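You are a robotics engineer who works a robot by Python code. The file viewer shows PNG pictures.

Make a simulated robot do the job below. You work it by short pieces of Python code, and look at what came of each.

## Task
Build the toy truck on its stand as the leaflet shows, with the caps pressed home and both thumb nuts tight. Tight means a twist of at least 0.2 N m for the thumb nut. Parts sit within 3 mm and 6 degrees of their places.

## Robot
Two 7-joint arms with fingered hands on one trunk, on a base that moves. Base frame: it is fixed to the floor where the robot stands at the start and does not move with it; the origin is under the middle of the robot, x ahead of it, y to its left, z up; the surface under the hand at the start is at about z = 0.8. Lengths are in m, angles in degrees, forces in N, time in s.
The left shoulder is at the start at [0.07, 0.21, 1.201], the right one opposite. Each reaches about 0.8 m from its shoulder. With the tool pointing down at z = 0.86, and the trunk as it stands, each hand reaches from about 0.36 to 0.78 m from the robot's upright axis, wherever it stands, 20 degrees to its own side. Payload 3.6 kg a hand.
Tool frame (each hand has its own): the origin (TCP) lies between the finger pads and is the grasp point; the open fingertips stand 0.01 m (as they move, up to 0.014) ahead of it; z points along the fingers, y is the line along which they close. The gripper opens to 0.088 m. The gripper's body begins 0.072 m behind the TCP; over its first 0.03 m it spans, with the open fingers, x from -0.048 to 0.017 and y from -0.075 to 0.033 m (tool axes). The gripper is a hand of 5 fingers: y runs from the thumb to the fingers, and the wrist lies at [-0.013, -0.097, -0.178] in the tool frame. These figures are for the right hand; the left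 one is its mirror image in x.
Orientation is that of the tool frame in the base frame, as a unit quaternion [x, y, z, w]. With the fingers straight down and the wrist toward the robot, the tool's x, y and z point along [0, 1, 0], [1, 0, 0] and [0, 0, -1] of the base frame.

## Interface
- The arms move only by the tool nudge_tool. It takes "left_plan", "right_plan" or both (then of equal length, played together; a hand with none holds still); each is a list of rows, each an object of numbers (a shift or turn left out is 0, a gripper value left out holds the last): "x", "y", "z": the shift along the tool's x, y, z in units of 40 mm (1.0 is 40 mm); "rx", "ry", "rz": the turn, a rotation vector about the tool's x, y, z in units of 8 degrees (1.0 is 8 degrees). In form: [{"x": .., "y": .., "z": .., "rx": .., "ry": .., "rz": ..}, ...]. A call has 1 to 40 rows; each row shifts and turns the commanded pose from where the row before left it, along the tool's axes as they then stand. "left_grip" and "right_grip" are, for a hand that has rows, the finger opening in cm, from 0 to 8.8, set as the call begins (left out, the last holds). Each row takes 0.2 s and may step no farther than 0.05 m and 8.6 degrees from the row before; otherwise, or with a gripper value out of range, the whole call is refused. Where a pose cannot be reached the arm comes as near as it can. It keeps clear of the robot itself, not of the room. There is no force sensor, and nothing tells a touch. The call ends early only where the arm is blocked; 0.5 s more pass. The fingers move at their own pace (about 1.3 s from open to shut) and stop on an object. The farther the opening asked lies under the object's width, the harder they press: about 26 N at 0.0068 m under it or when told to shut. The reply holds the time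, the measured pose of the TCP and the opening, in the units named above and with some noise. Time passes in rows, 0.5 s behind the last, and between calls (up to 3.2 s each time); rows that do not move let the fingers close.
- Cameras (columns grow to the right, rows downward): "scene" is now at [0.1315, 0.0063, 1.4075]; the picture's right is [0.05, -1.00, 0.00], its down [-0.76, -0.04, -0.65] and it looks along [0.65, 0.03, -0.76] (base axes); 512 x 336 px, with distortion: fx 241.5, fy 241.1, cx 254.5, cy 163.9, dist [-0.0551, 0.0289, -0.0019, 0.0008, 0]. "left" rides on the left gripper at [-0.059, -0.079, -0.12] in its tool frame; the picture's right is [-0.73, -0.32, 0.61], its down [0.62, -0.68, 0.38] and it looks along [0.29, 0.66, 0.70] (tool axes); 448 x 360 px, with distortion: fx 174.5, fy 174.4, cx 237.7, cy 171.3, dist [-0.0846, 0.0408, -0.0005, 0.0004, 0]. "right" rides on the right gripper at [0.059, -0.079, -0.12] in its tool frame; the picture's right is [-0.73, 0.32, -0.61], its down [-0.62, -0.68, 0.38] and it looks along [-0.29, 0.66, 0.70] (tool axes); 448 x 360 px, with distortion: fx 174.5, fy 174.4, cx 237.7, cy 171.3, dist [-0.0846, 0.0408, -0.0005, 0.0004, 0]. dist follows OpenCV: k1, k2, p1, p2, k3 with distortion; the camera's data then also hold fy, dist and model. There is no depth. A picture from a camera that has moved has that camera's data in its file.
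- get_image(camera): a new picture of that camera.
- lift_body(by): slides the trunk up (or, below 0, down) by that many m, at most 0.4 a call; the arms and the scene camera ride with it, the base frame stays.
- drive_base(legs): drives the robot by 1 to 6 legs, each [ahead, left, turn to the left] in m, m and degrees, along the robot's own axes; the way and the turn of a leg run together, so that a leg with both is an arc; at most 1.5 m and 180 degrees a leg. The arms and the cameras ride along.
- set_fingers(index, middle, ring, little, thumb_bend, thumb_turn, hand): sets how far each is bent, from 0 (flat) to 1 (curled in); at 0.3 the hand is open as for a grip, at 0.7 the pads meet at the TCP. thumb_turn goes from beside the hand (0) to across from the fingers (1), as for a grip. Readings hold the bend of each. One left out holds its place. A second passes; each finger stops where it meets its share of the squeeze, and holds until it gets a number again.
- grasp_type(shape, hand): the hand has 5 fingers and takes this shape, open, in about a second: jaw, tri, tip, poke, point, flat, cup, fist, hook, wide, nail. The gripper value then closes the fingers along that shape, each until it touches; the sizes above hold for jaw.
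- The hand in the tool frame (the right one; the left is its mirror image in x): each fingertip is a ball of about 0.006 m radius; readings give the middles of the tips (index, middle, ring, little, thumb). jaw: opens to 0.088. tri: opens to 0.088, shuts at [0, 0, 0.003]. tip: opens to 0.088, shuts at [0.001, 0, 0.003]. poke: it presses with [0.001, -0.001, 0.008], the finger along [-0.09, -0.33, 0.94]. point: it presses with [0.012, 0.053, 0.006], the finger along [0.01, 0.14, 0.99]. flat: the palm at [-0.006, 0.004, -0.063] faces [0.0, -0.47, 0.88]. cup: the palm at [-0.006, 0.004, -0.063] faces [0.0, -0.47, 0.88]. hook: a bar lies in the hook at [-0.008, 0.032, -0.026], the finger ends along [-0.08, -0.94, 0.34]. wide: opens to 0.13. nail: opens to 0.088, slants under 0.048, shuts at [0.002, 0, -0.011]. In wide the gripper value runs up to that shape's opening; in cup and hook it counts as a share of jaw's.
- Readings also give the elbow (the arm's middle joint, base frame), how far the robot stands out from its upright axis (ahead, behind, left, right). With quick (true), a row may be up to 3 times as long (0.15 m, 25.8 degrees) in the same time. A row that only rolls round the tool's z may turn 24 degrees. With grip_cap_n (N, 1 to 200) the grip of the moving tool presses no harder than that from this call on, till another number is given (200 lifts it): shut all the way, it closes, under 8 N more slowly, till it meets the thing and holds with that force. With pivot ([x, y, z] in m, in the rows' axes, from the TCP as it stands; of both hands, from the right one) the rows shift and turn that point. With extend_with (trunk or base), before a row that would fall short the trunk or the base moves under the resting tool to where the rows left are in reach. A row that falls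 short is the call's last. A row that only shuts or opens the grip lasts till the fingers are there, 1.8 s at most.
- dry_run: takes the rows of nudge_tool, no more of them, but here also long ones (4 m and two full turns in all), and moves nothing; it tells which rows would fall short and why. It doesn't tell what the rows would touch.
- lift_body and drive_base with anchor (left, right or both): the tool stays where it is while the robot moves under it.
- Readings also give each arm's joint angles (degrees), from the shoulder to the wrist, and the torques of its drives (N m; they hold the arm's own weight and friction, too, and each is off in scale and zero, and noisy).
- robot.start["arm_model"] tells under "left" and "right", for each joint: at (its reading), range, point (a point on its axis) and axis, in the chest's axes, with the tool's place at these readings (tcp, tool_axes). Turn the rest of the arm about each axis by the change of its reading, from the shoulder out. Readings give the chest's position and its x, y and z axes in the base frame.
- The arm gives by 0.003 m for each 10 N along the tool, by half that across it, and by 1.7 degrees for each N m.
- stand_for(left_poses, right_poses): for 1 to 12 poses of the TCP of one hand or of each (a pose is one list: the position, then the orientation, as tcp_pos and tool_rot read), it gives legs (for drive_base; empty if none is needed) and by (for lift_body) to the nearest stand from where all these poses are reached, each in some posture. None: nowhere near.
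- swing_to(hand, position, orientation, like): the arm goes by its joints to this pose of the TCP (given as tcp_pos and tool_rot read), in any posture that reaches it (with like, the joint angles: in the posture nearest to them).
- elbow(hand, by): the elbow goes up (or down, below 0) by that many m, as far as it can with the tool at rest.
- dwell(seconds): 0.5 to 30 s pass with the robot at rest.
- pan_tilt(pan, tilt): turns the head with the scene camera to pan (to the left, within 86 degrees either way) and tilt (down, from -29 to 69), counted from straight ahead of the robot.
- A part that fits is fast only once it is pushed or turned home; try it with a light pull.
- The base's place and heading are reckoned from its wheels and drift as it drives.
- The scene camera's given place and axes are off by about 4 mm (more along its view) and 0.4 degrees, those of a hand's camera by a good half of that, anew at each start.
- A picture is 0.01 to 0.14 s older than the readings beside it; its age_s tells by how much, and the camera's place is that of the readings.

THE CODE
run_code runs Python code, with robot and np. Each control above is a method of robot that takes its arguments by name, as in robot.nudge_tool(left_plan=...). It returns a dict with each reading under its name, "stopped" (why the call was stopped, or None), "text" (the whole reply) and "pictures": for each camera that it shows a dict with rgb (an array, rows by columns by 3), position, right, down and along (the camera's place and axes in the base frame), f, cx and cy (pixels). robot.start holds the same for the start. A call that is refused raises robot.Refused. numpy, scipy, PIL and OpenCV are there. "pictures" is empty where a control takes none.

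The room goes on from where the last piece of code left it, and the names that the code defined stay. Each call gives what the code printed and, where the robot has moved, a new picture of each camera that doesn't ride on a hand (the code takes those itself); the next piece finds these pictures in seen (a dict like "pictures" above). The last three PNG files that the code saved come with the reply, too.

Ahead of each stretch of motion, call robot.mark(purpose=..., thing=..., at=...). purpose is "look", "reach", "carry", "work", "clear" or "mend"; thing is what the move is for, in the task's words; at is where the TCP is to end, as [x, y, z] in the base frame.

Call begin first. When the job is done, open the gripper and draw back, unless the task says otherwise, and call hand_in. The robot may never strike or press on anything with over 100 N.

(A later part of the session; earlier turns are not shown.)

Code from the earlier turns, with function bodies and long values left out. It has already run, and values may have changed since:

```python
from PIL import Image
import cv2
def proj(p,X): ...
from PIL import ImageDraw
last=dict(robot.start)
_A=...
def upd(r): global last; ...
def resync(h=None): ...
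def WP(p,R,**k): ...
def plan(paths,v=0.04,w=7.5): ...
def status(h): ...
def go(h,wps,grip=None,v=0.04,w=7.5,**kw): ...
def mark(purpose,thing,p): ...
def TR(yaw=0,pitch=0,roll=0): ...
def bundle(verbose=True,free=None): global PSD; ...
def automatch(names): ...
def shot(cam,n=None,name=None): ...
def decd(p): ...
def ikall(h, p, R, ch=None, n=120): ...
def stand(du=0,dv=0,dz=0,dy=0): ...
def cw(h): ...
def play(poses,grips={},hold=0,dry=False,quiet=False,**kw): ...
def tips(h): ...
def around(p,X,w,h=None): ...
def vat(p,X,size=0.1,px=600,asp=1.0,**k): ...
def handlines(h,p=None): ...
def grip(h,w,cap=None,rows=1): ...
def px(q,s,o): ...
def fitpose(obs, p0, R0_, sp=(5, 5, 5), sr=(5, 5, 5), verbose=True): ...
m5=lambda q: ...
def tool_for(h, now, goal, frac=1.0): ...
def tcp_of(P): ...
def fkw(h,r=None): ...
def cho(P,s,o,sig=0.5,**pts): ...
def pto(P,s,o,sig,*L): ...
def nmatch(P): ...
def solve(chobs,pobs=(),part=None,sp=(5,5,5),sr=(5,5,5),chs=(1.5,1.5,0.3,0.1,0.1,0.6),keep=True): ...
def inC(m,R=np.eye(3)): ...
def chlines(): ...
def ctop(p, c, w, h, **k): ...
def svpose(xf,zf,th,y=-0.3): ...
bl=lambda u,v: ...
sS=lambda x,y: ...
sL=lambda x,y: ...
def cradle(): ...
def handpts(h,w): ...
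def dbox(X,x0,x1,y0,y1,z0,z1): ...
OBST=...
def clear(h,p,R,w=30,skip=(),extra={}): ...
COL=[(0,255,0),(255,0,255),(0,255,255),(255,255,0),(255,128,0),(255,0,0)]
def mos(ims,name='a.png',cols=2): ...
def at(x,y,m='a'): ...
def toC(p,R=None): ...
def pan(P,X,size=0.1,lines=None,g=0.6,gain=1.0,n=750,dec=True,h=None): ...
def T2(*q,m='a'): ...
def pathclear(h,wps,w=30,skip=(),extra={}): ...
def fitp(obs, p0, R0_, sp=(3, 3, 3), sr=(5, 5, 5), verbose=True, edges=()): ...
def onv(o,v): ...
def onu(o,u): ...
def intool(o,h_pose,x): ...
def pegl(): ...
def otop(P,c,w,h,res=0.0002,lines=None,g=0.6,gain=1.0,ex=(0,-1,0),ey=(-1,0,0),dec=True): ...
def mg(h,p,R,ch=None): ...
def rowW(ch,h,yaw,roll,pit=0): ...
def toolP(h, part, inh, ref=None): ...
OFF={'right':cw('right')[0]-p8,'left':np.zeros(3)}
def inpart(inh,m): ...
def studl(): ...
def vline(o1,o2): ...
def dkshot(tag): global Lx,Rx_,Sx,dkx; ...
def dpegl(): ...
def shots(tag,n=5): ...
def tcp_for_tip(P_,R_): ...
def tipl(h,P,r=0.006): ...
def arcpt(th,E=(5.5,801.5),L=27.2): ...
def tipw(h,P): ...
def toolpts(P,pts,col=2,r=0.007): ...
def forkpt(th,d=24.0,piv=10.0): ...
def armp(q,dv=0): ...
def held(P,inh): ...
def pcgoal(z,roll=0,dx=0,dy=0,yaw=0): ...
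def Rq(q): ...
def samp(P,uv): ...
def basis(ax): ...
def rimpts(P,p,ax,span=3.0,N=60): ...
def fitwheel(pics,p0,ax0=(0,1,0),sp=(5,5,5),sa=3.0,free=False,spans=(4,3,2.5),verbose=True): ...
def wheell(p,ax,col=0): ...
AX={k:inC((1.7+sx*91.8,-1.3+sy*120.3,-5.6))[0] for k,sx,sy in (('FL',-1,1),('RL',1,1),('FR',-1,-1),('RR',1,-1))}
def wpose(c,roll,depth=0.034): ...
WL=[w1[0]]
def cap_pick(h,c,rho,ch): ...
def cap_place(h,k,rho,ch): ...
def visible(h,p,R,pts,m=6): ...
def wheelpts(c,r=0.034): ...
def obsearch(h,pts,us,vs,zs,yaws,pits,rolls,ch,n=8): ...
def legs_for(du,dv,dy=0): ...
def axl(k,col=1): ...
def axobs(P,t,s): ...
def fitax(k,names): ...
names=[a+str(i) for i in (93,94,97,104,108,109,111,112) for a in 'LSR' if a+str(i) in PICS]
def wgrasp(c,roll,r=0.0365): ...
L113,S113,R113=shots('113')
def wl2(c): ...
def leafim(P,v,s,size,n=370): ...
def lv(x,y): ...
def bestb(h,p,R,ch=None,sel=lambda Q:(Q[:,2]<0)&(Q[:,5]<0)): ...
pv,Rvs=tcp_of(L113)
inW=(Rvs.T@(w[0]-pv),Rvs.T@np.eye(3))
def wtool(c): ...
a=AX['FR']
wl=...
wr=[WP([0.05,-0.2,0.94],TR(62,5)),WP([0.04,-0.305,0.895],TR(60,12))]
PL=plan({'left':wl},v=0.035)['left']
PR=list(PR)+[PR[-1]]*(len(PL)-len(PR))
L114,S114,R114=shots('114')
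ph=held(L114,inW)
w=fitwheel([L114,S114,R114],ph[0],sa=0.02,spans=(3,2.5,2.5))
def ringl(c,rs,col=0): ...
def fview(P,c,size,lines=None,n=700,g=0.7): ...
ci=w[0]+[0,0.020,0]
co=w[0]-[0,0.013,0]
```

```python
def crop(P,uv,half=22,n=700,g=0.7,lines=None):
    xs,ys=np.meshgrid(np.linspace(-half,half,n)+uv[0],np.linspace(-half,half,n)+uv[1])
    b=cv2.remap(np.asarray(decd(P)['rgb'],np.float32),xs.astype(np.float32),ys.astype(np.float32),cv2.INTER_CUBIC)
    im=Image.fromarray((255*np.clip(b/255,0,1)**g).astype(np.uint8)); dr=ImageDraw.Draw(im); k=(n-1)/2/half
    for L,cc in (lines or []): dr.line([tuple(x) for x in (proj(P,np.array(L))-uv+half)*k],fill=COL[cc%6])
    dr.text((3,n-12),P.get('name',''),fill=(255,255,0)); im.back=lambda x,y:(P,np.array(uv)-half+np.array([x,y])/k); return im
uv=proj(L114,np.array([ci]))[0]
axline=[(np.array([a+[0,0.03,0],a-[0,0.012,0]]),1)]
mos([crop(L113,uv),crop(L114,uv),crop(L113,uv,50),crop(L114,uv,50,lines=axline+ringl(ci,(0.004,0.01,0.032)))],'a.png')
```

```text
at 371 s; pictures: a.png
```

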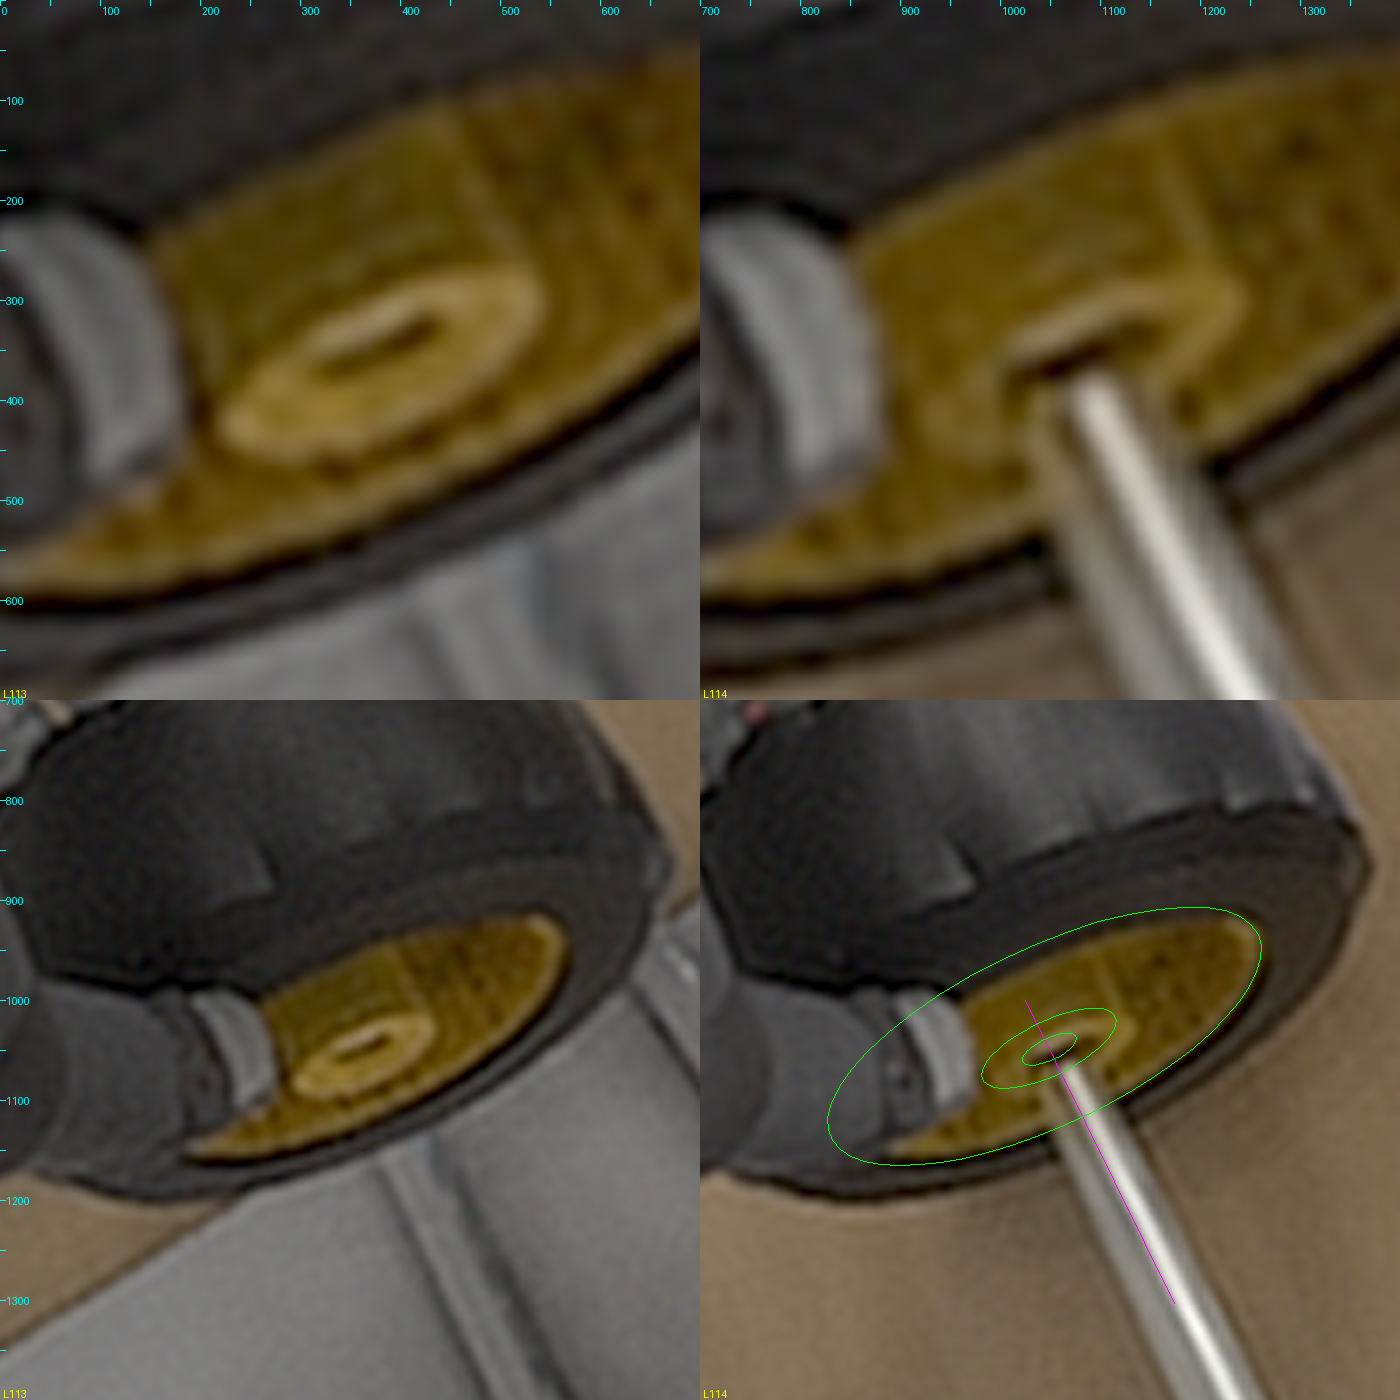

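```python
pc,Rc=cw('left')
go('left',[WP(pc+[0.0001,0.014,0.0003],Rc)],v=0.003)
L115,S115,R115=shots('115',3)
ph=held(L115,inW); print('pred',np.round((ph[0]-a)*1000,1))
w=fitwheel([L115,S115,R115],ph[0],sa=3,spans=(4,2.5,2.5)); print(np.round((w[0]-a)*1000,1))
mos([crop(L115,uv),crop(L115,uv,50),pan(S115,a,0.11,None,n=700,g=0.6),pan(R115,a-[0,0.02,0],0.12,wheell(*w)+axl('FR'),n=700,g=0.6)],'a.png')
```

```text
left tcp [-0.0816 -0.1339  0.9002] err mm [ 0.6  0.7 -0.6] deg [ 0.   0.1 -0.1] w 0.0352 q [87.6, 4.9, -110.0, 95.2, 66.2, -34.5, 24.8]
pred [-0.  -8.9  0.1]
wheel [ -81.1 -134.7  860.2] ax [ 0.032  0.999 -0.025] sd [0.1 0.2 0.3 0.4 0.5] n [40, 31, 54] rms 0.98 
[ 1.1 -9.3 -0.7]
at 372 s; pictures: scene, a.png
```

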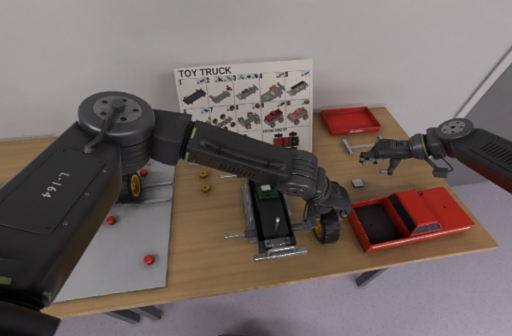

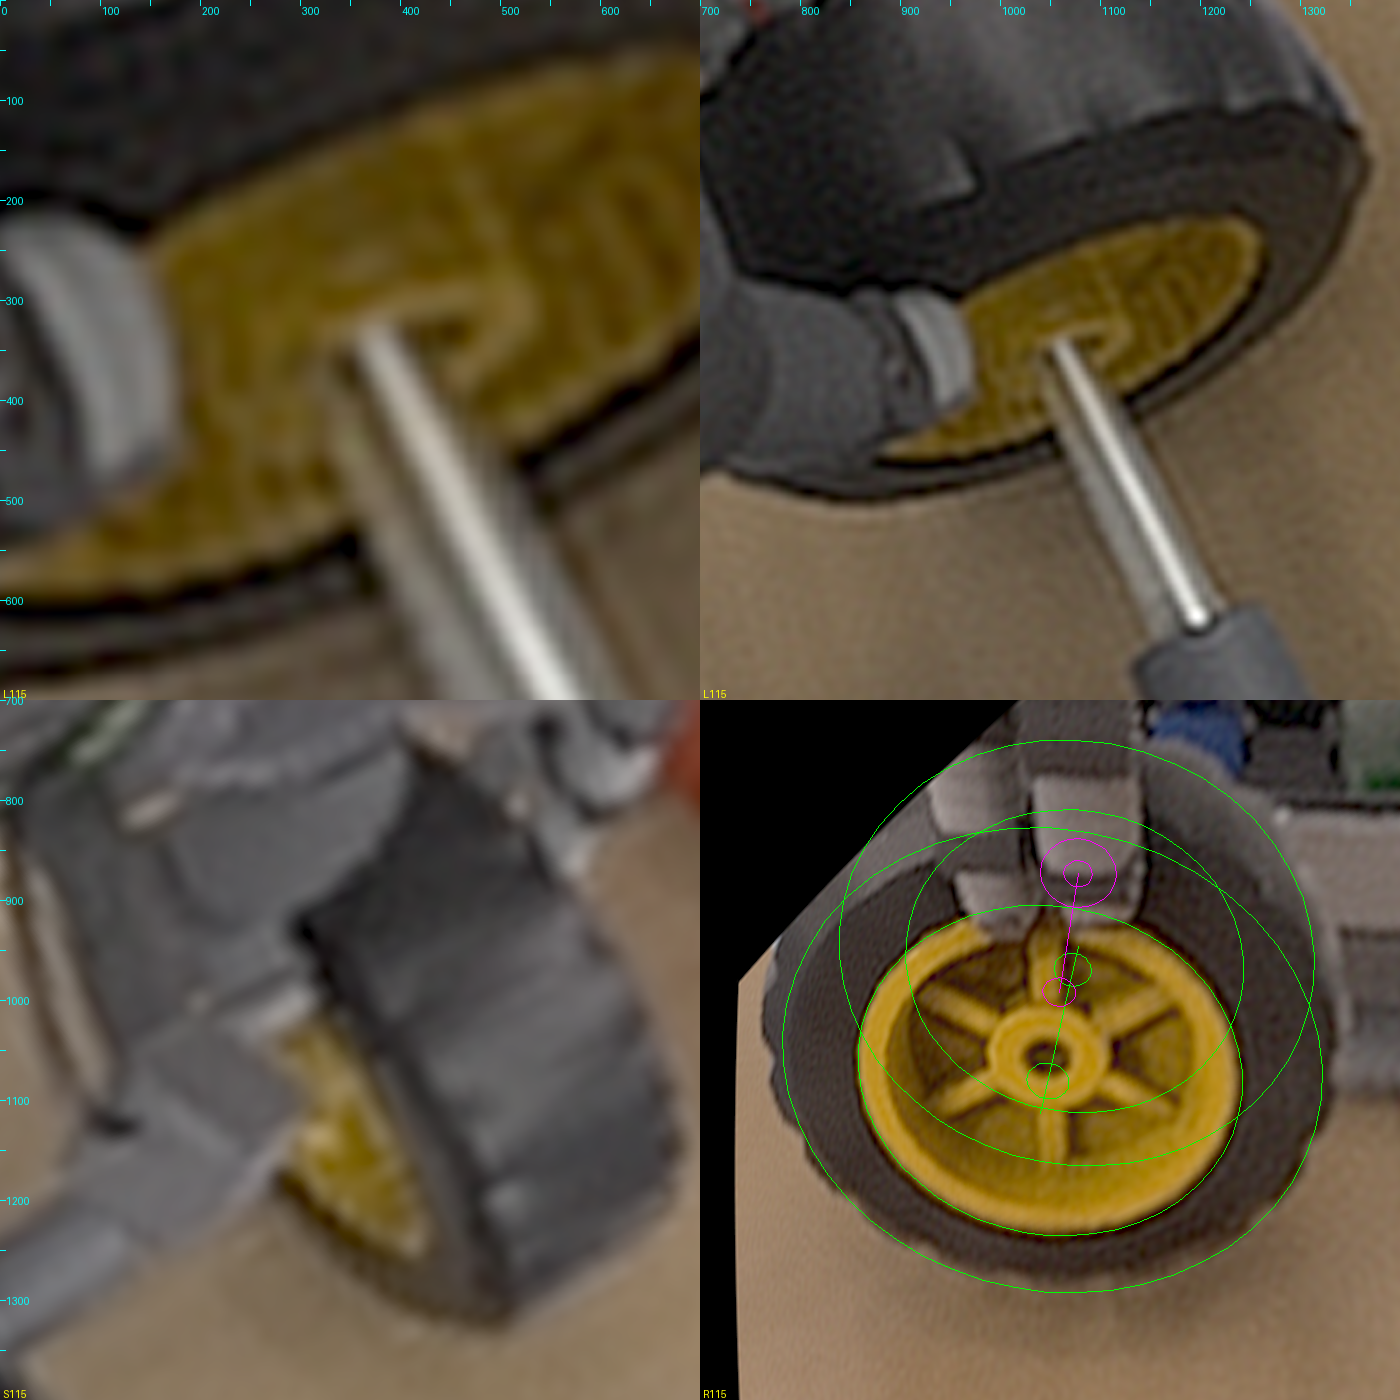

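```python
pc,Rc=cw('left')
go('left',[WP(pc+[0,0.032,0.0],Rc,v=0.008),WP(pc+[0,0.0395,0.0],Rc,v=0.004)])
L116,S116,R116=shots('116',3)
ph=held(L116,inW); print('pred',np.round((ph[0]-a)*1000,1))
w=fitwheel([L116,S116,R116],ph[0],sa=3,spans=(4,2.5,2.5)); print(np.round((w[0]-a)*1000,1))
mos([crop(L116,uv),crop(L116,uv,50),pan(S116,a+[0,0.03,0],0.11,None,n=700,g=0.6),pan(R116,a+[0,0.02,0],0.12,wheell(*w)+axl('FR'),n=700,g=0.6)],'a.png')
```

```text
left tcp [-0.083  -0.0971  0.9012] err mm [-0.8 -2.   0.4] deg [-0.1  0.  -0.1] w 0.035 q [87.8, 11.8, -110.3, 103.0, 62.3, -35.0, 26.8]
pred [-1.2 28.4  1. ]
wheel [-81.3 -98.1 860.7] ax [ 0.024  0.999 -0.038] sd [0.2 0.2 0.3 0.4 0.4] n [36, 25, 57] rms 1.1 
[ 0.9 27.3 -0.2]
at 374 s; pictures: scene, a.png
```

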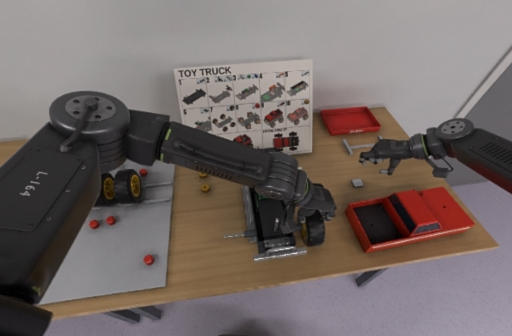

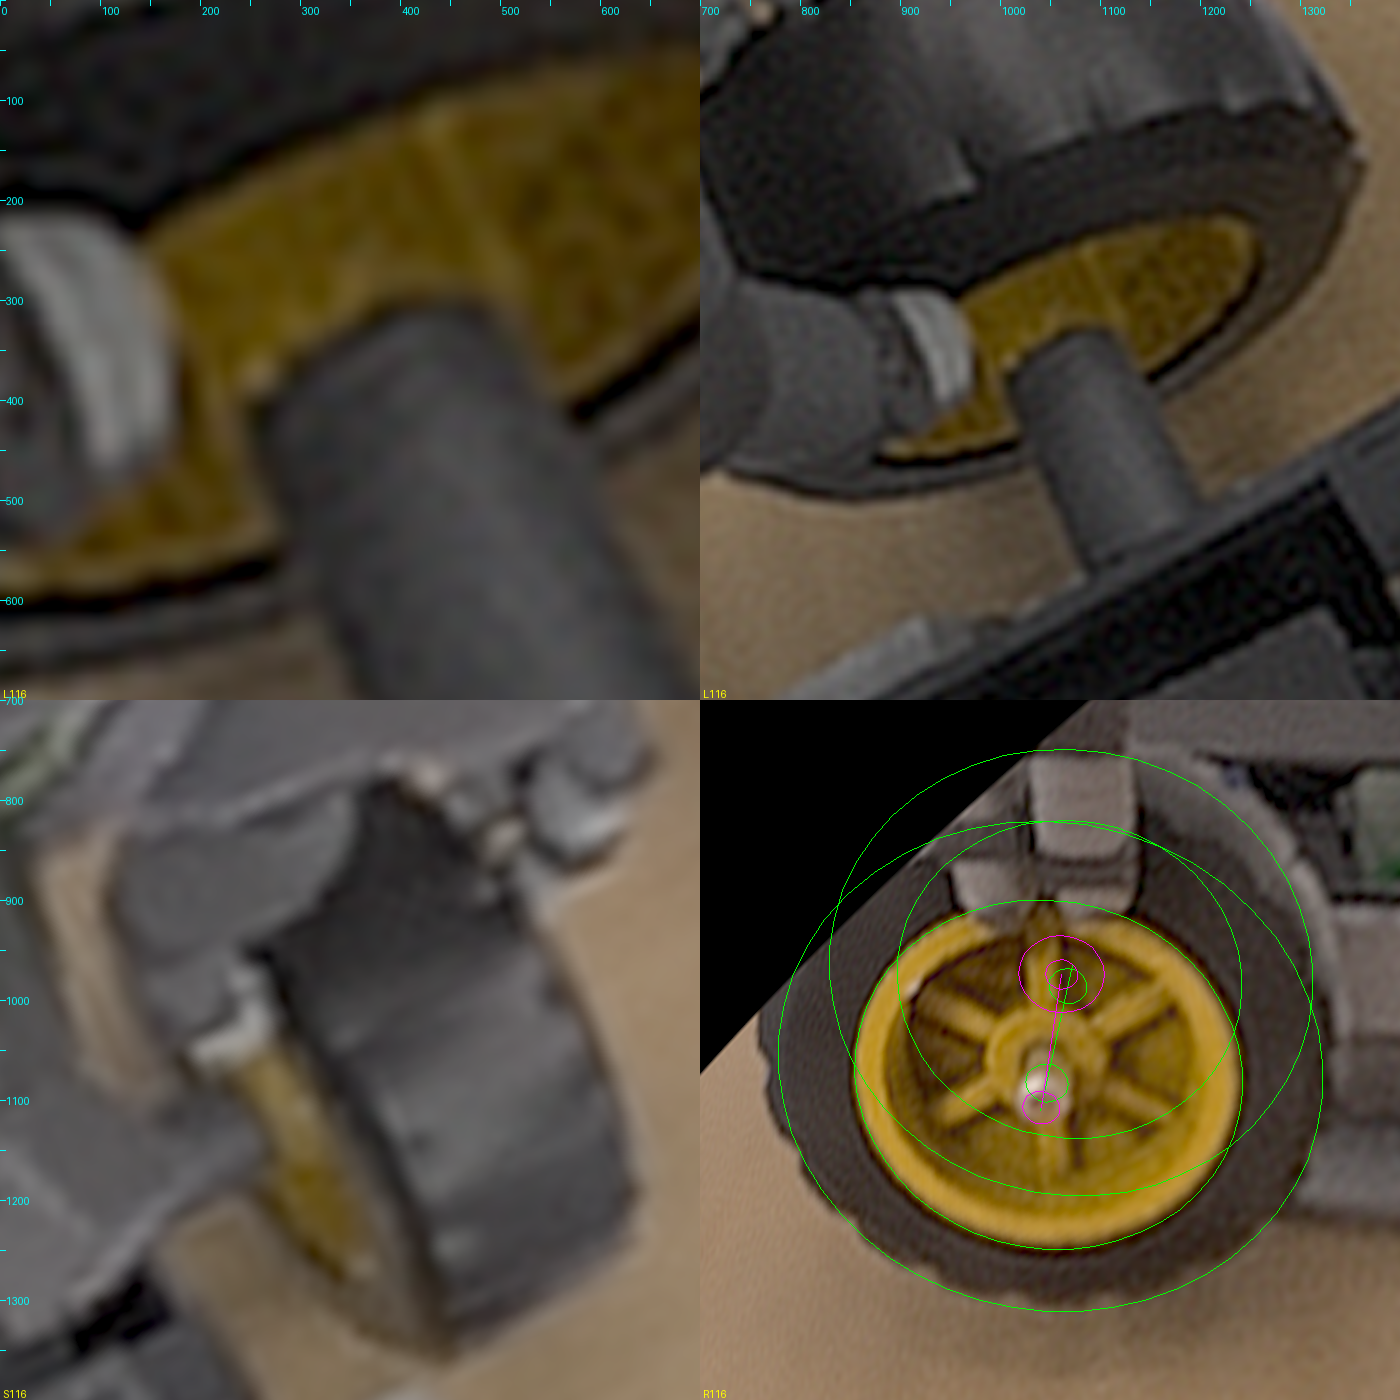

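```python
pc,Rc=cw('left')
g=wgrasp(WL[1]+[0,0,0.0003],15); oL=np.array([0.0008,0,0.001])
mark('clear','wheel',pc+[0,0,0.04])
go('left',[WP(pc+[0,0,0.0005],Rc,v=0.0004),WP(pc+[0.002,0,0.02],Rc,v=0.012)],grip=5.5)
mark('reach','wheel',g[0])
wl=[WP([-0.045,-0.07,0.965],TR(-90,1.3,6)),WP([0.02,0.06,0.975],TR(-90,1.3,10)),WP(g[0]+[-0.012,-0.04,0.06],g[1]),WP(g[0]+oL+[0,0,0.025],g[1],v=0.015),WP(g[0]+oL,g[1],v=0.008)]
print(pathclear('left',wl,55,skip=('wheels',)))
go('left',wl,v=0.04)
L117=shot('left',3,'L117'); automatch(['L117']); bundle(False)
print(np.round(tipw('left',L117)*1000,1),WL[1])
mos([pan(L117,WL[1]+[0,0.02,0.01],0.14,wheell(WL[1],(0,1,0))+tipl('left',L117),n=700),pan(shot('right',3,'R117'),a+[0,0.02,0],0.12,axl('FR'),n=700)],'a.png')
```

```text
left tcp [-0.0816 -0.0951  0.9203] err mm [-1.4 -0.1 -0.5] deg [ 0.   0.1 -0. ] w 0.0549 q [91.5, 11.9, -110.9, 104.0, 65.8, -34.4, 26.6]
[(30, 'studF', 11), (36, 'studF', 10), (50, 'studF', 9), (66, 'deck', 9), (71, 'deck', 0), (73, 'deck', 0), (79, 'deck', 0), (99, 'deck', 0), (97, 'axR', 1), (105, 'axR', 1), (125, 'axR', 0), (144, 'rollbar', 9), (133, 'rollbar', 9), (126, 'rollbar', 9), (117, 'rollbar', 1), (109, 'rollbar', 1), (103, 'rollbar', 1), (99, 'rollbar', 1), (97, 'rollbar', 1), (91, 'table', 9), (84, 'table', 9)]
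left tcp [0.1106 0.3777 0.8968] err mm [-1.8  0.1  0.1] deg [-0.2  0.  -0. ] w 0.0549 q [82.5, 74.1, -105.5, 86.4, 131.7, -45.0, -95.1]
[[105.4 343.4 893.5]
 [112.5 412.5 894.2]] [0.1123 0.3775 0.856 ]
at 383 s; pictures: scene, a.png
```

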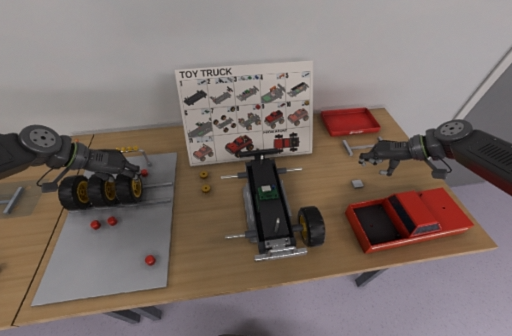

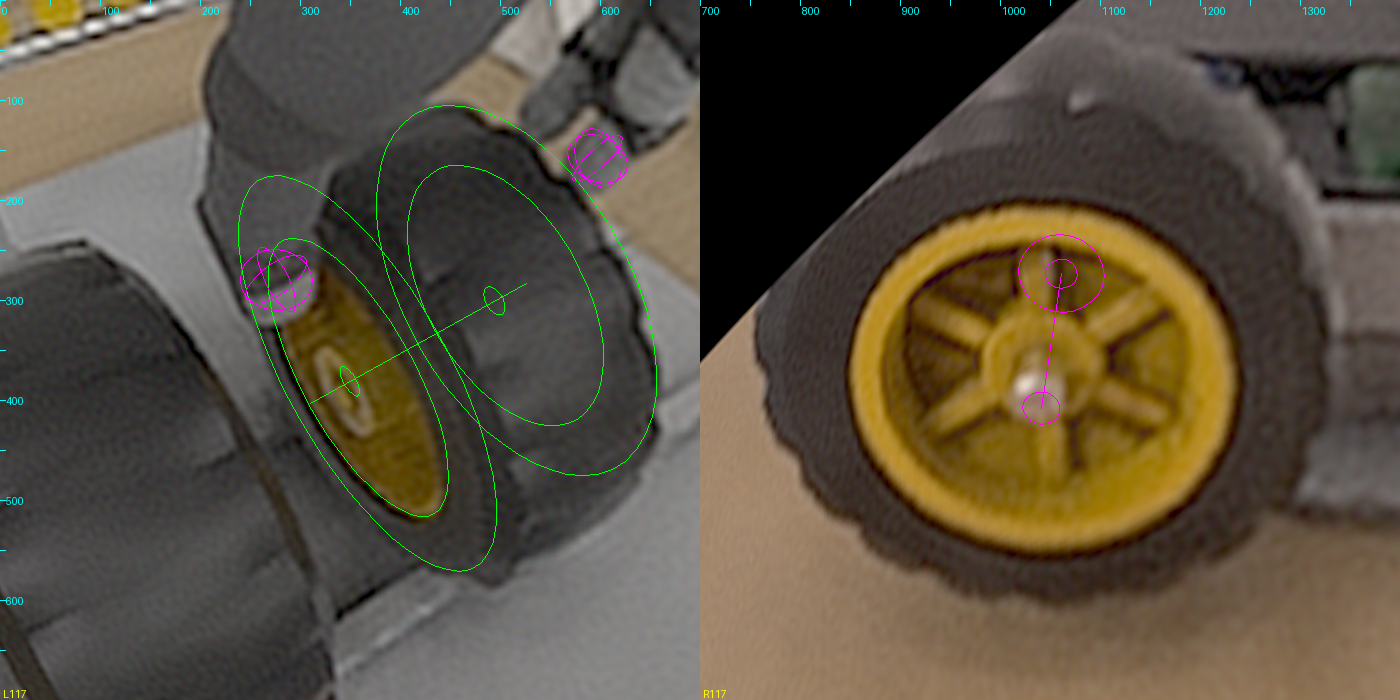

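```python
pc,Rc=cw('left')
go('left',[WP(pc+[0,0.0005,-0.0025],Rc)],v=0.003)
grip('left',0,cap=14)
L118=shot('left',5,'L118'); automatch(['L118']); bundle(False)
pv,Rvs=tcp_of(L118); OFF['left']=cw('left')[0]-pv; print(OFF['left'])
wc=np.array([0.1116,pv[1],0.8547]); inW=(Rvs.T@(wc-pv),Rvs.T@np.eye(3)); print(inW[0])
a=AX['RR']; OFF['left']=np.array([0.0005,0.0005,0.001])
wl=[WP(*wtool(wc+[0,-0.001,0.012]),v=0.006),WP(*wtool([0.105,0.33,0.895]),v=0.02),WP(*wtool([0.06,0.14,0.96])),WP(*wtool([0.035,0.0,0.974])),WP(*wtool([0.068,-0.11,0.955])),WP(*wtool(a+[-0.003,-0.032,0.05]),v=0.025),WP(*wtool(a+[0,-0.029,0.008]),v=0.012),WP(*wtool(a+[0,-0.026,0.0]),v=0.005)]
print([mg('left',p,R) for p,R in plan({'left':wl})['left']])
mark('carry','wheel',wtool(a+[0,0.028,0])[0])
go('left',wl,v=0.035)
L119,S119,R119=shots('119')
ph=held(L119,inW); print('pred',np.round((ph[0]-a)*1000,1))
w=fitwheel([L119,S119,R119],ph[0],sa=2,spans=(4,2.5,2.5)); print(np.round((w[0]-a)*1000,1))
w=fitwheel([L119,S119,R119],w[0],sa=0.02,spans=(3,2.5,2.5)); print(np.round((w[0]-a)*1000,1))
uv=proj(L119,np.array([w[0]+[0,0.0215,0]]))[0]
axline=[(np.array([a+[0,0.03,0],a-[0,0.012,0]]),1)]
mos([crop(L119,uv),crop(L119,uv,50,lines=axline),pan(S119,a,0.11,wheell(*w)+axl('RR'),n=700,g=0.6),pan(R119,a-[0,0.03,0],0.12,wheell(*w)+axl('RR'),n=700,g=0.6)],'a.png')
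```

```text
left tcp [0.1122 0.3775 0.8941] err mm [-0.3 -0.6 -0.1] deg [-0.2  0.  -0. ] w 0.0549 q [82.1, 73.9, -105.4, 86.0, 132.1, -44.9, -95.8]
left tcp [0.1118 0.3783 0.8949] err mm [-0.6  0.3  0.7] deg [-0.2  0.  -0. ] w 0.0353 q [82.1, 74.1, -105.4, 86.3, 131.8, -44.8, -95.5]
tri 0.0353 bend [0.54, 0.54, 0.99, 1.0, 0.55, 1.0] tips [[-6.7, 24.5, 3.8], [7.6, 24.2, 3.1], [20.6, -6.1, -51.2], [30.5, -7.0, -56.7], [0.5, -26.1, 1.9]]
[ 0.0006 -0.0001 -0.0001]
[-0.0105 -0.0009  0.0382]
[34, 34, 34, 35, 36, 37, 38, 39, 35, 33, 31, 31, 32, 34, 38, 42, 40, 35, 31, 27, 24, 23, 22, 22, 22, 22, 22]
left tcp [ 0.1044 -0.151   0.902 ] err mm [ 0.9 -0.1  0.9] deg [-0.1  0.1  0. ] w 0.0352 q [77.7, -1.6, -95.2, 53.8, 85.6, -37.9, -27.9]
pred [  1.5 -26.3   1.5]
wheel [ 105.4 -151.7  863.1] ax [ 0.032  0.999 -0.045] sd [0.2 0.2 0.3 0.3 0.3] n [41, 34, 56] rms 0.56 
[  2.6 -26.3   2.6]
wheel [ 105.8 -150.9  863. ] ax [ 0.  1. -0.] sd [0.3 0.3 0.4 0.  0. ] n [39, 36, 56] rms 1.29 
[  3.  -25.5   2.5]
at 392 s; pictures: scene, a.png
```

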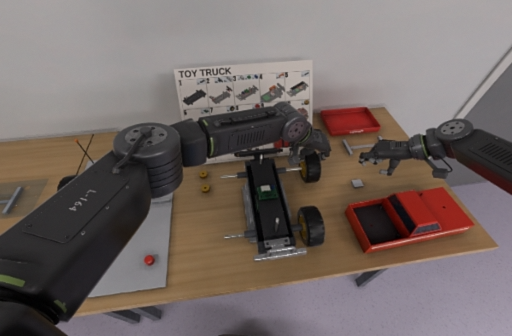

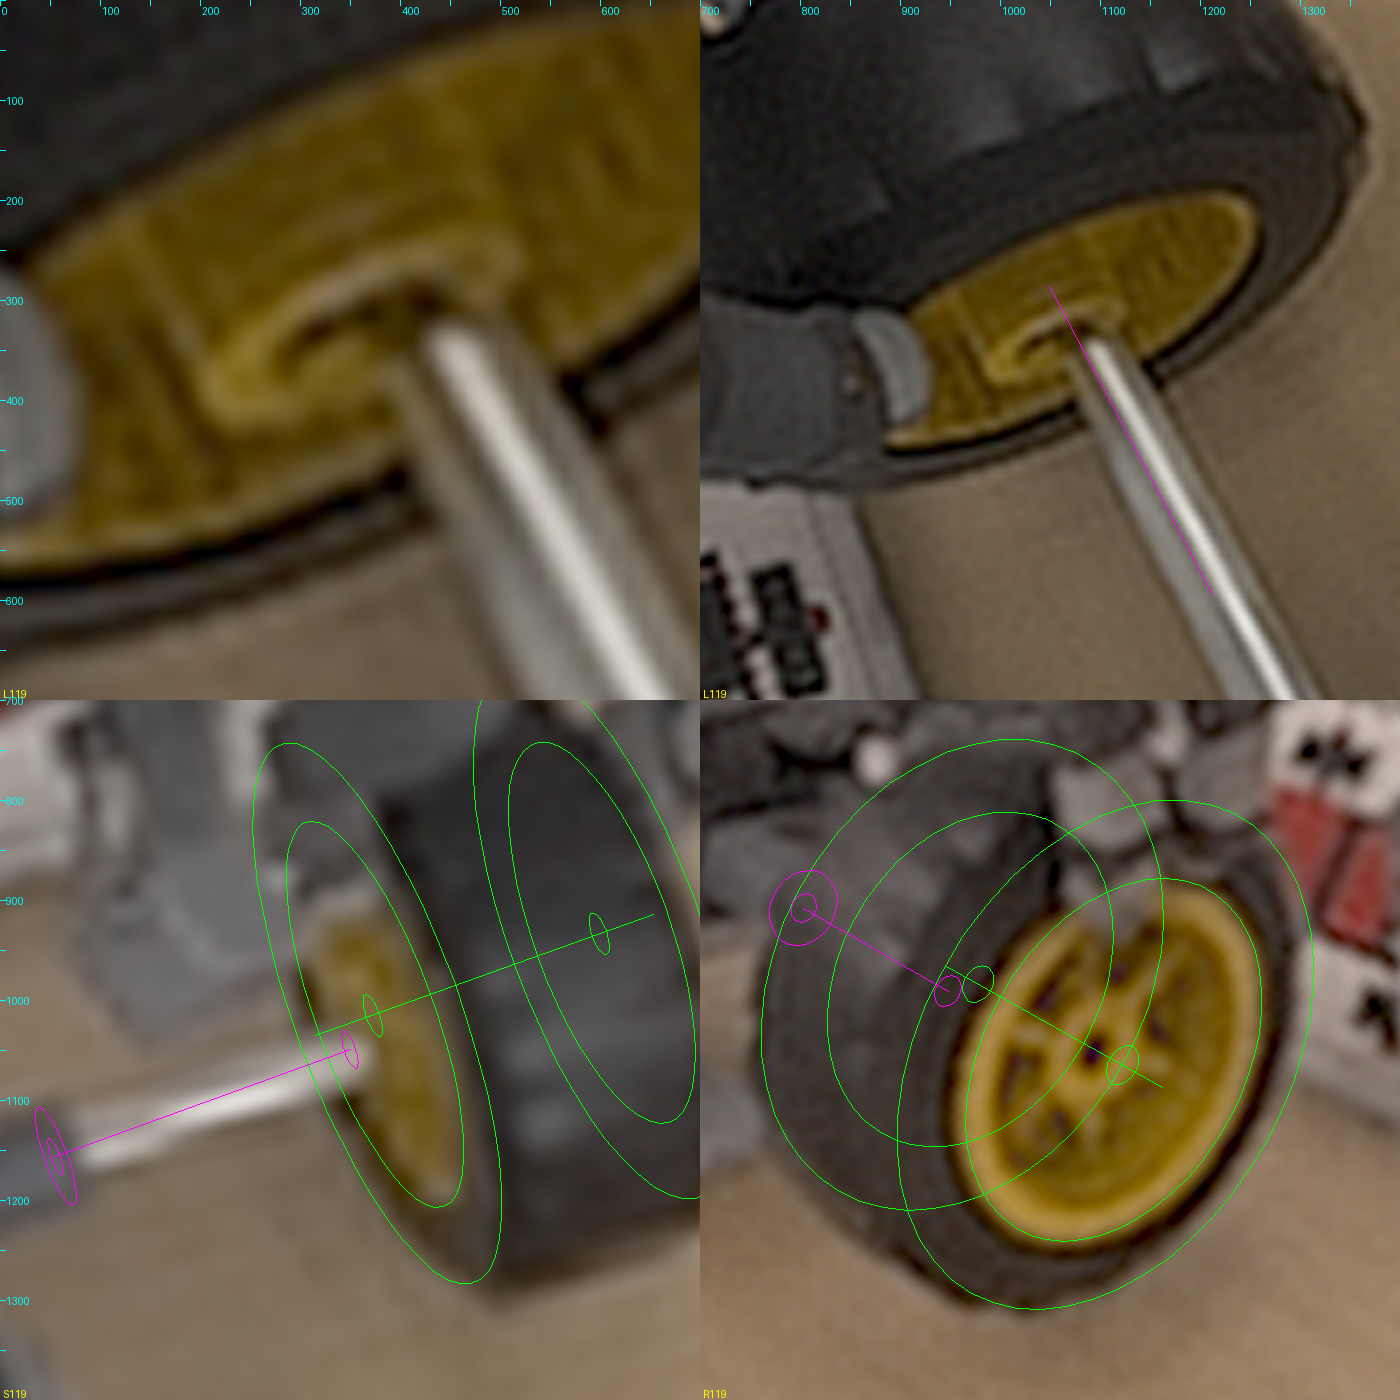

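```python
pc,Rc=cw('left')
pv,Rvs=tcp_of(L119); inW=(Rvs.T@(np.array([105.4,-151.5,863.0])/1000-pv),Rvs.T@np.eye(3))
d=np.array([-3.3,0,-2.7])/1000
go('left',[WP(pc+d+[0,0.001,0],Rc,v=0.002),WP(pc+d+[0,0.015,0],Rc,v=0.003)])
L120,S120,R120=shots('120',3)
ph=held(L120,inW); print('pred',np.round((ph[0]-a)*1000,1))
w=fitwheel([L120,S120,R120],ph[0],sa=3,spans=(4,2.5,2.5)); print(np.round((w[0]-a)*1000,1))
mos([crop(L120,uv),crop(L120,uv,50,lines=axline),pan(S120,a,0.11,None,n=700,g=0.6),pan(R120,a-[0,0.02,0],0.12,wheell(*w)+axl('RR'),n=700,g=0.6)],'a.png')
```

```text
left tcp [ 0.1009 -0.1349  0.8991] err mm [0.6 1.  0.7] deg [0.  0.2 0. ] w 0.0348 q [77.9, 2.2, -96.0, 59.6, 83.2, -37.4, -24.5]
pred [ -1.1 -10.8   0.4]
wheel [ 102.4 -136.7  860.9] ax [ 0.039  0.999 -0.038] sd [0.2 0.2 0.3 0.3 0.4] n [40, 29, 56] rms 0.62 
[ -0.4 -11.3   0.4]
at 394 s; pictures: scene, a.png
```

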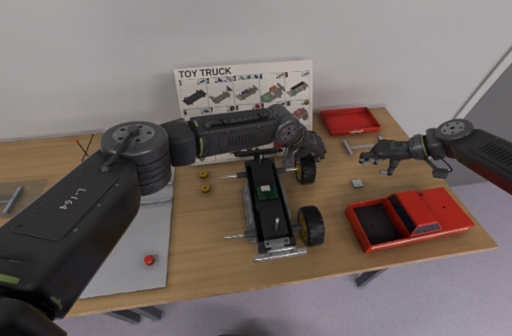

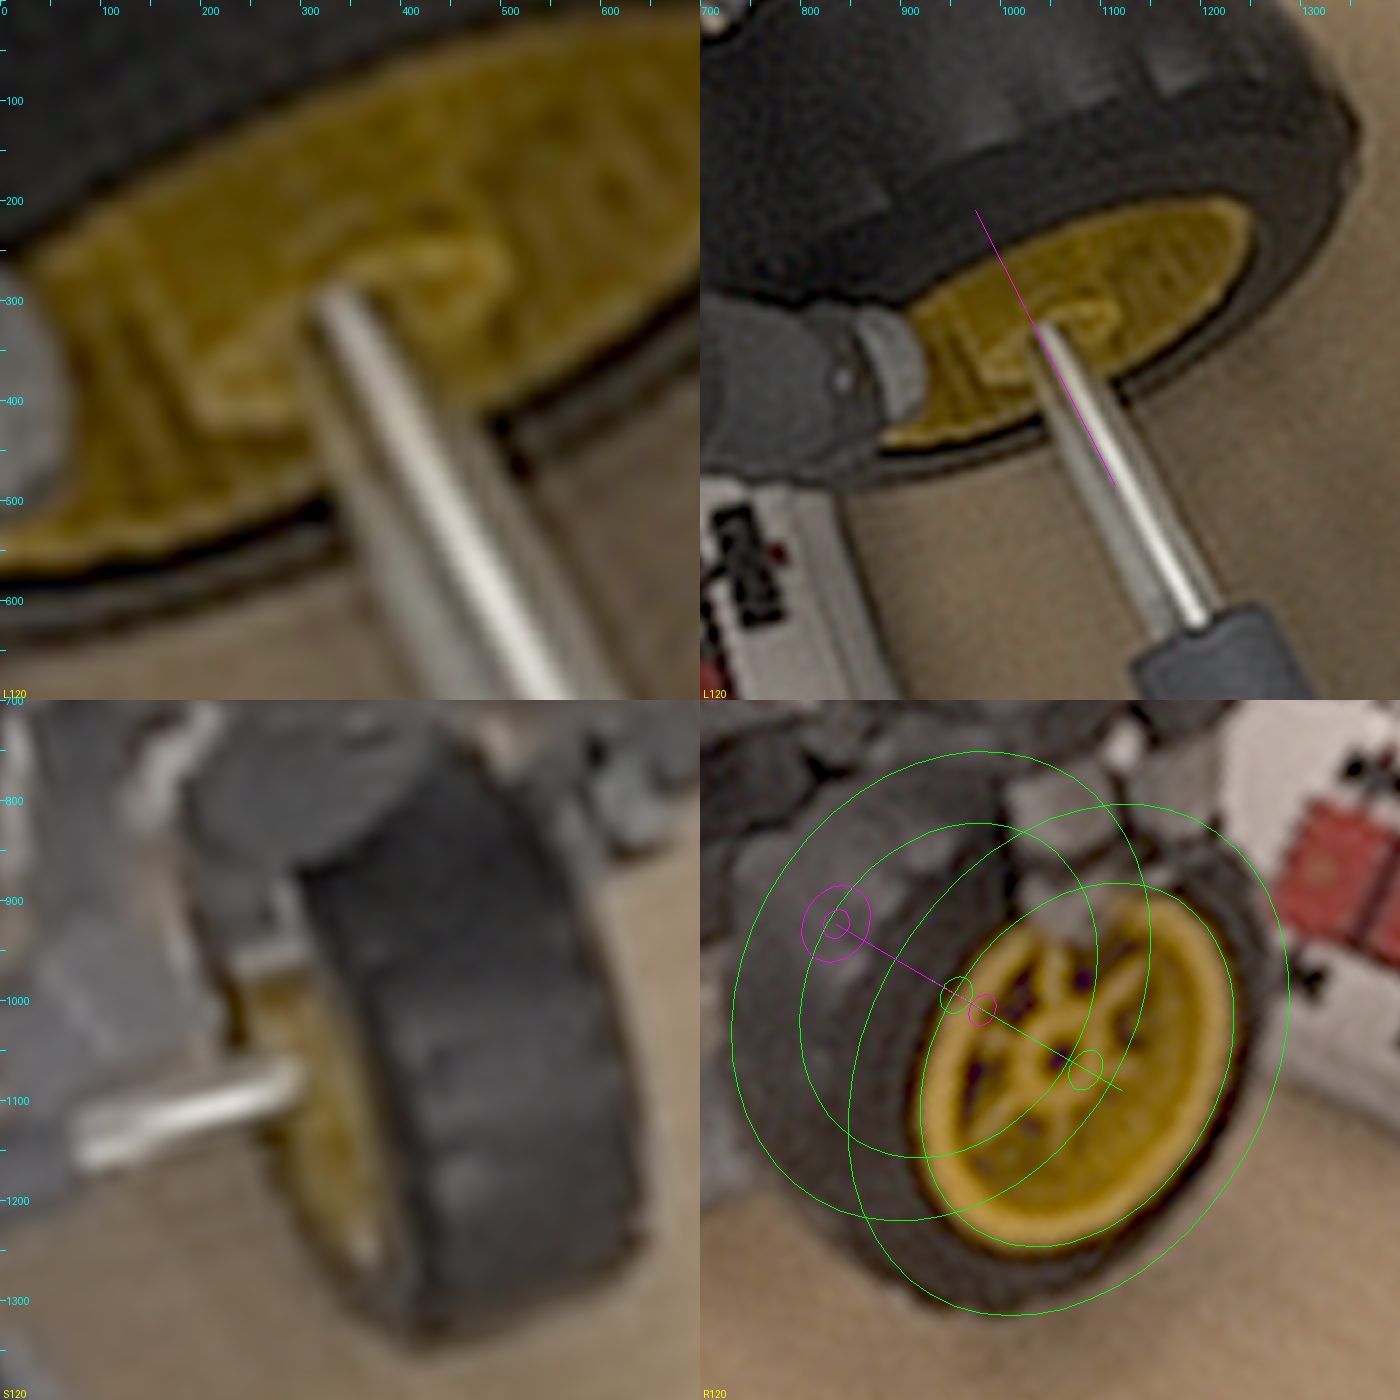

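```python
pc,Rc=cw('left')
go('left',[WP(pc+[0,0.033,0.0],Rc,v=0.008),WP(pc+[0,0.0412,0.0],Rc,v=0.004)])
L121,S121,R121=shots('121',3)
ph=held(L121,inW); print('pred',np.round((ph[0]-a)*1000,1))
w=fitwheel([L121,S121,R121],ph[0],sa=3,spans=(4,2.5,2.5)); print(np.round((w[0]-a)*1000,1))
mos([crop(L121,uv,50),pan(R121,a+[0,0.02,0],0.12,wheell(*w)+axl('RR'),n=700,g=0.6)],'a.png')
for dz,dy in ((0.05,0),(0.08,0),(0.12,0),(0.08,8),(0.04,12)):
    ch=stand(0,0,dz,dy)
    print(dz,dy,[[bestb('left',WL[i]+[0,0,0.04],TR(90,0,ro),ch)[0] for ro in (8,0,-8,-15)] for i in (2,3)],[[mg('left',AX[k]+[0,0.0,0.04],TR(-90,0,ro),ch) for ro in (8,0,-8,-15)] for k in ('FL','RL')],mg('right',[0.06,-0.07,0.947],TR(65),ch))
print(last['chest position'],robot.start['chest position'] if 'chest position' in robot.start else '')
```

```text
left tcp [ 0.1005 -0.097   0.8995] err mm [ 0.1 -2.3  1.1] deg [-0.1  0.  -0.1] w 0.0348 q [78.2, 10.5, -96.3, 70.0, 80.2, -36.9, -21.2]
pred [-2.  28.   0.8]
wheel [102.7 -99.4 861.2] ax [ 0.048  0.997 -0.062] sd [0.2 0.2 0.3 0.3 0.4] n [37, 29, 56] rms 0.55 
[-0.1 26.   0.7]
0.05 0 [[4, 6, 7, 7], [6, 8, 10, 11]] [[17, 21, 26, 31], [45, 41, 33, 25]] 41
0.08 0 [[6, 8, 9, 8], [9, 11, 13, 15]] [[21, 25, 30, 35], [47, 41, 34, 25]] 41
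0.12 0 [[9, 11, 12, 10], [13, 15, 18, 17]] [[27, 31, 36, 41], [49, 43, 33, 24]] 43
0.08 8 [[7, 9, 11, 11], [9, 12, 14, 15]] [[26, 31, 37, 42], [45, 38, 29, 19]] 43
0.04 12 [[4, 7, 9, 9], [7, 9, 12, 13]] [[25, 30, 35, 39], [42, 36, 26, 16]] 42
[0.157, 0.3816, 1.2044] [0.0027, 0.0015, 1.2012]
at 396 s; pictures: scene, a.png
```

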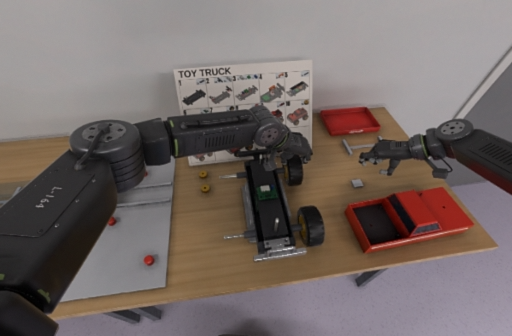

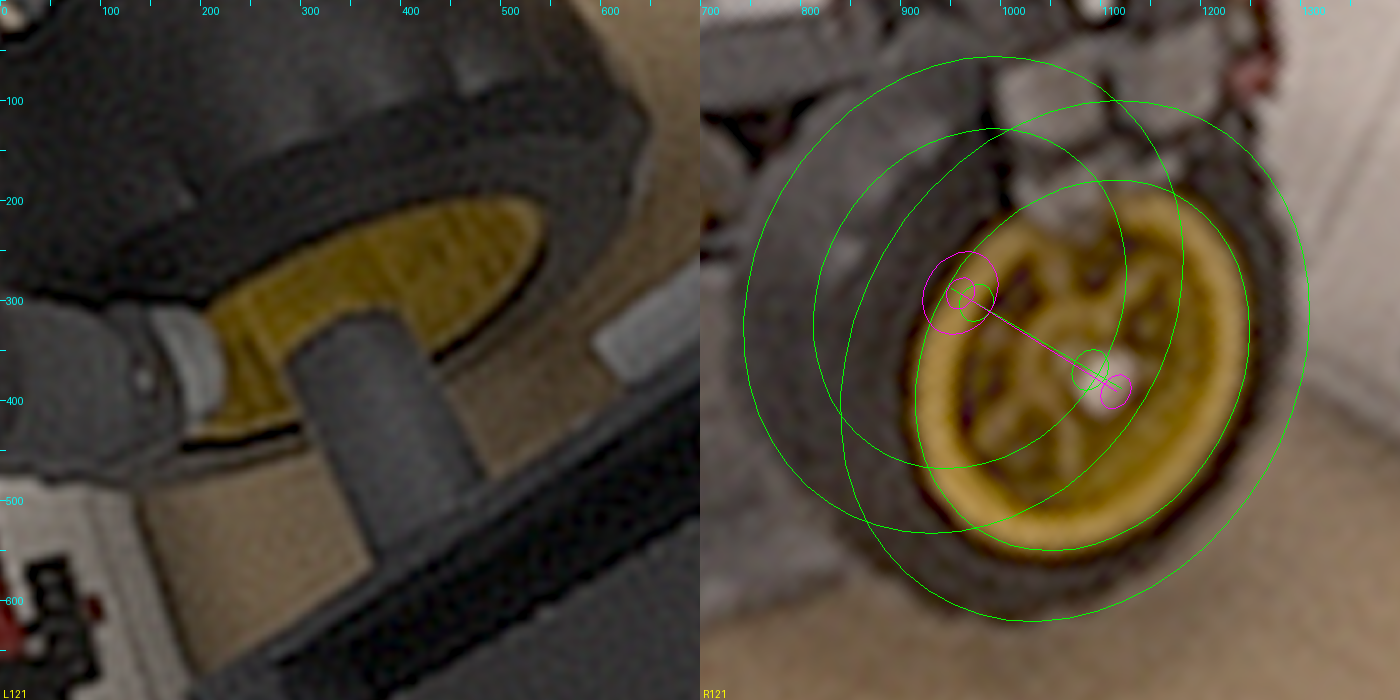

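```python
pc,Rc=cw('left')
mark('clear','wheel',pc+[0,0,0.02])
go('left',[WP(pc+[0,0,0.0005],Rc,v=0.0004),WP(pc+[-0.002,0,0.018],Rc,v=0.012)],grip=5.5)
def wgrasp2(c,roll,r=0.0365):
    R=TR(90,1.3,roll); return np.array(c)+[0,0,r]-R[:,2]*0.003,R
WL[2]=np.array([0.112,0.4507,0.8546]); WL[3]=np.array([0.112,0.5242,0.8546])
g=wgrasp2(WL[2],-4)
mark('reach','wheel',g[0])
upd(robot.lift_body(by=0.12)); resync(); status('left'); status('right')
wl=[WP([0.10,0.18,1.0],TR(-10,0,3)),WP(g[0]+[0,-0.04,0.065],TR(72,1,-3)),WP(g[0]+[0,0,0.025],g[1],v=0.015)]
wr=[WP([0.05,-0.19,0.99],TR(62,6)),WP([0.04,-0.06,0.955],TR(62))]
PL=plan({'left':wl},v=0.04)['left']; PR=plan({'right':wr},v=0.02)['right']; k=len(PL)-len(PR); PR=[cw('right')]*(k//2)+list(PR)+[PR[-1]]*(k-k//2)
print([bestb('left',p,R)[0] for p,R in PL],[round(float(np.linalg.norm(l[0]-r[0])),2) for l,r in zip(PL,PR)])
print([clear('right',p,R,30,extra={'wFR':[-128,-36,-120,-77,815,907],'wRR':[57,149,-120,-77,815,907]})[0] for p,R in PR])
r=play({'left':PL,'right':PR},dry=True)
```

```text
left tcp [ 0.0979 -0.0962  0.916 ] err mm [-0.4 -1.5 -0.4] deg [-0.1  0.   0. ] w 0.0563 q [79.8, 11.2, -95.6, 71.8, 80.2, -38.7, -19.9]
left tcp [ 0.1013 -0.0957  1.0356] err mm [0. 0. 0.] deg [0. 0. 0.] w 0.0563 q [79.6, 11.1, -95.4, 71.7, 80.1, -38.9, -20.0]
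right tcp [ 0.0419 -0.3049  1.0157] err mm [0. 0. 0.] deg [0. 0. 0.] w 0.0397 q [73.5, 53.7, -92.4, 60.5, 141.8, -59.0, -88.4]
[38, 42, 44, 42, 39, 36, 35, 32, 29, 26, 24, 23, 20, 17, 16, 14, 12, 11, 10, 9, 9, 9, 9, 9, 9, 9, 9] [0.23, 0.25, 0.28, 0.3, 0.33, 0.35, 0.36, 0.37, 0.38, 0.38, 0.39, 0.39, 0.4, 0.4, 0.4, 0.4, 0.41, 0.41, 0.41, 0.42, 0.44, 0.46, 0.48, 0.49, 0.5, 0.51, 0.52]
[128, 128, 128, 128, 128, 128, 128, 131, 135, 127, 111, 97, 83, 72, 64, 58, 53, 48, 47, 45, 45, 45, 45, 45, 45, 45, 45]
27 rows: every row is in reach
at 401 s; pictures: scene
```

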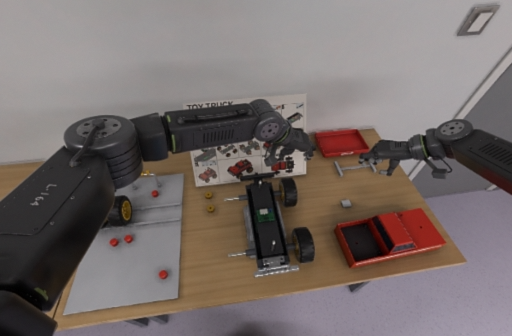

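```python
OBST.update(wFR=[-128,-36,-120,-77,815,907],wRR=[57,149,-120,-77,815,907]); OBST['wheels']=[66,158,428,546,800,900]
play({'left':PL,'right':PR})
L122,S122,R122=shots('122'); bundle(['L122','S122','R122'])
tips('left'); print(np.round(tipw('left',L122)*1000,1))
w=fitwheel([L122,S122,R122],WL[2],sa=2,spans=(4,3,2.5))
mos([pan(L122,WL[2]+[0,0.0,0.02],0.16,wheell(WL[2],(0,1,0))+tipl('left',L122),n=700),pan(S122,WL[2]+[0,0.0,0.02],0.16,wheell(WL[2],(0,1,0))+tipl('left',L122),n=700)],'a.png')
Image.fromarray(np.asarray(R122['rgb']).astype(np.uint8)).resize((1120,900),Image.BICUBIC).save('b.png')
```

```text
left tcp [0.1096 0.4515 0.9205] err mm [-2.1  0.9  1.4] deg [-0.2 -0.4  0.1] w 0.0563 q [80.4, 52.4, -120.5, 82.2, 59.0, -79.2, 148.4]
right tcp [ 0.0395 -0.0601  0.9551] err mm [-0.5 -0.1  0.1] deg [ 0.1 -0.2  0.1] w 0.0397 q [84.1, 32.4, -117.6, 85.7, 113.1, -25.5, -39.2]
scene [ 6.78 -2.41 -4.64  0.09  0.12 -0.39] +- [0.52 0.58 0.33 0.04 0.04 0.02]
left [ 1.32  1.17  2.44 -0.16 -0.   -0.28] +- [0.2  0.21 0.21 0.03 0.02 0.02]
right [-0.21 -1.05 -2.28  0.02  0.23  0.48] +- [0.23 0.19 0.22 0.03 0.02 0.02]
{0: array([-0.03, -2.39, -0.37]), 2: array([-0.23,  0.22, -0.  ]), 3: array([-0.85,  3.02,  0.38]), 4: array([-1.03,  2.98,  0.24])}
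Traceback (most recent call last):
  File "code245", line 3, in <module>
    L122,S122,R122=shots('122'); bundle(['L122','S122','R122'])
                                 ~~~~~~^^^^^^^^^^^^^^^^^^^^^^^^
  File "code19", line 60, in bundle
    I,e=res[n]; m=np.linalg.norm(e,axis=1); print(n,len(I),'med %.2f'%np.median(m),np.round(PICS[n]['d'],2),[(keys[i],np.round(q,1).tolist()) for i,q,mm in zip(I,e,m) if mm>1.0 and not keys[i].startswith('_')])
        ~~~^^^
KeyError: 'L122'
at 408 s; pictures: scene
```

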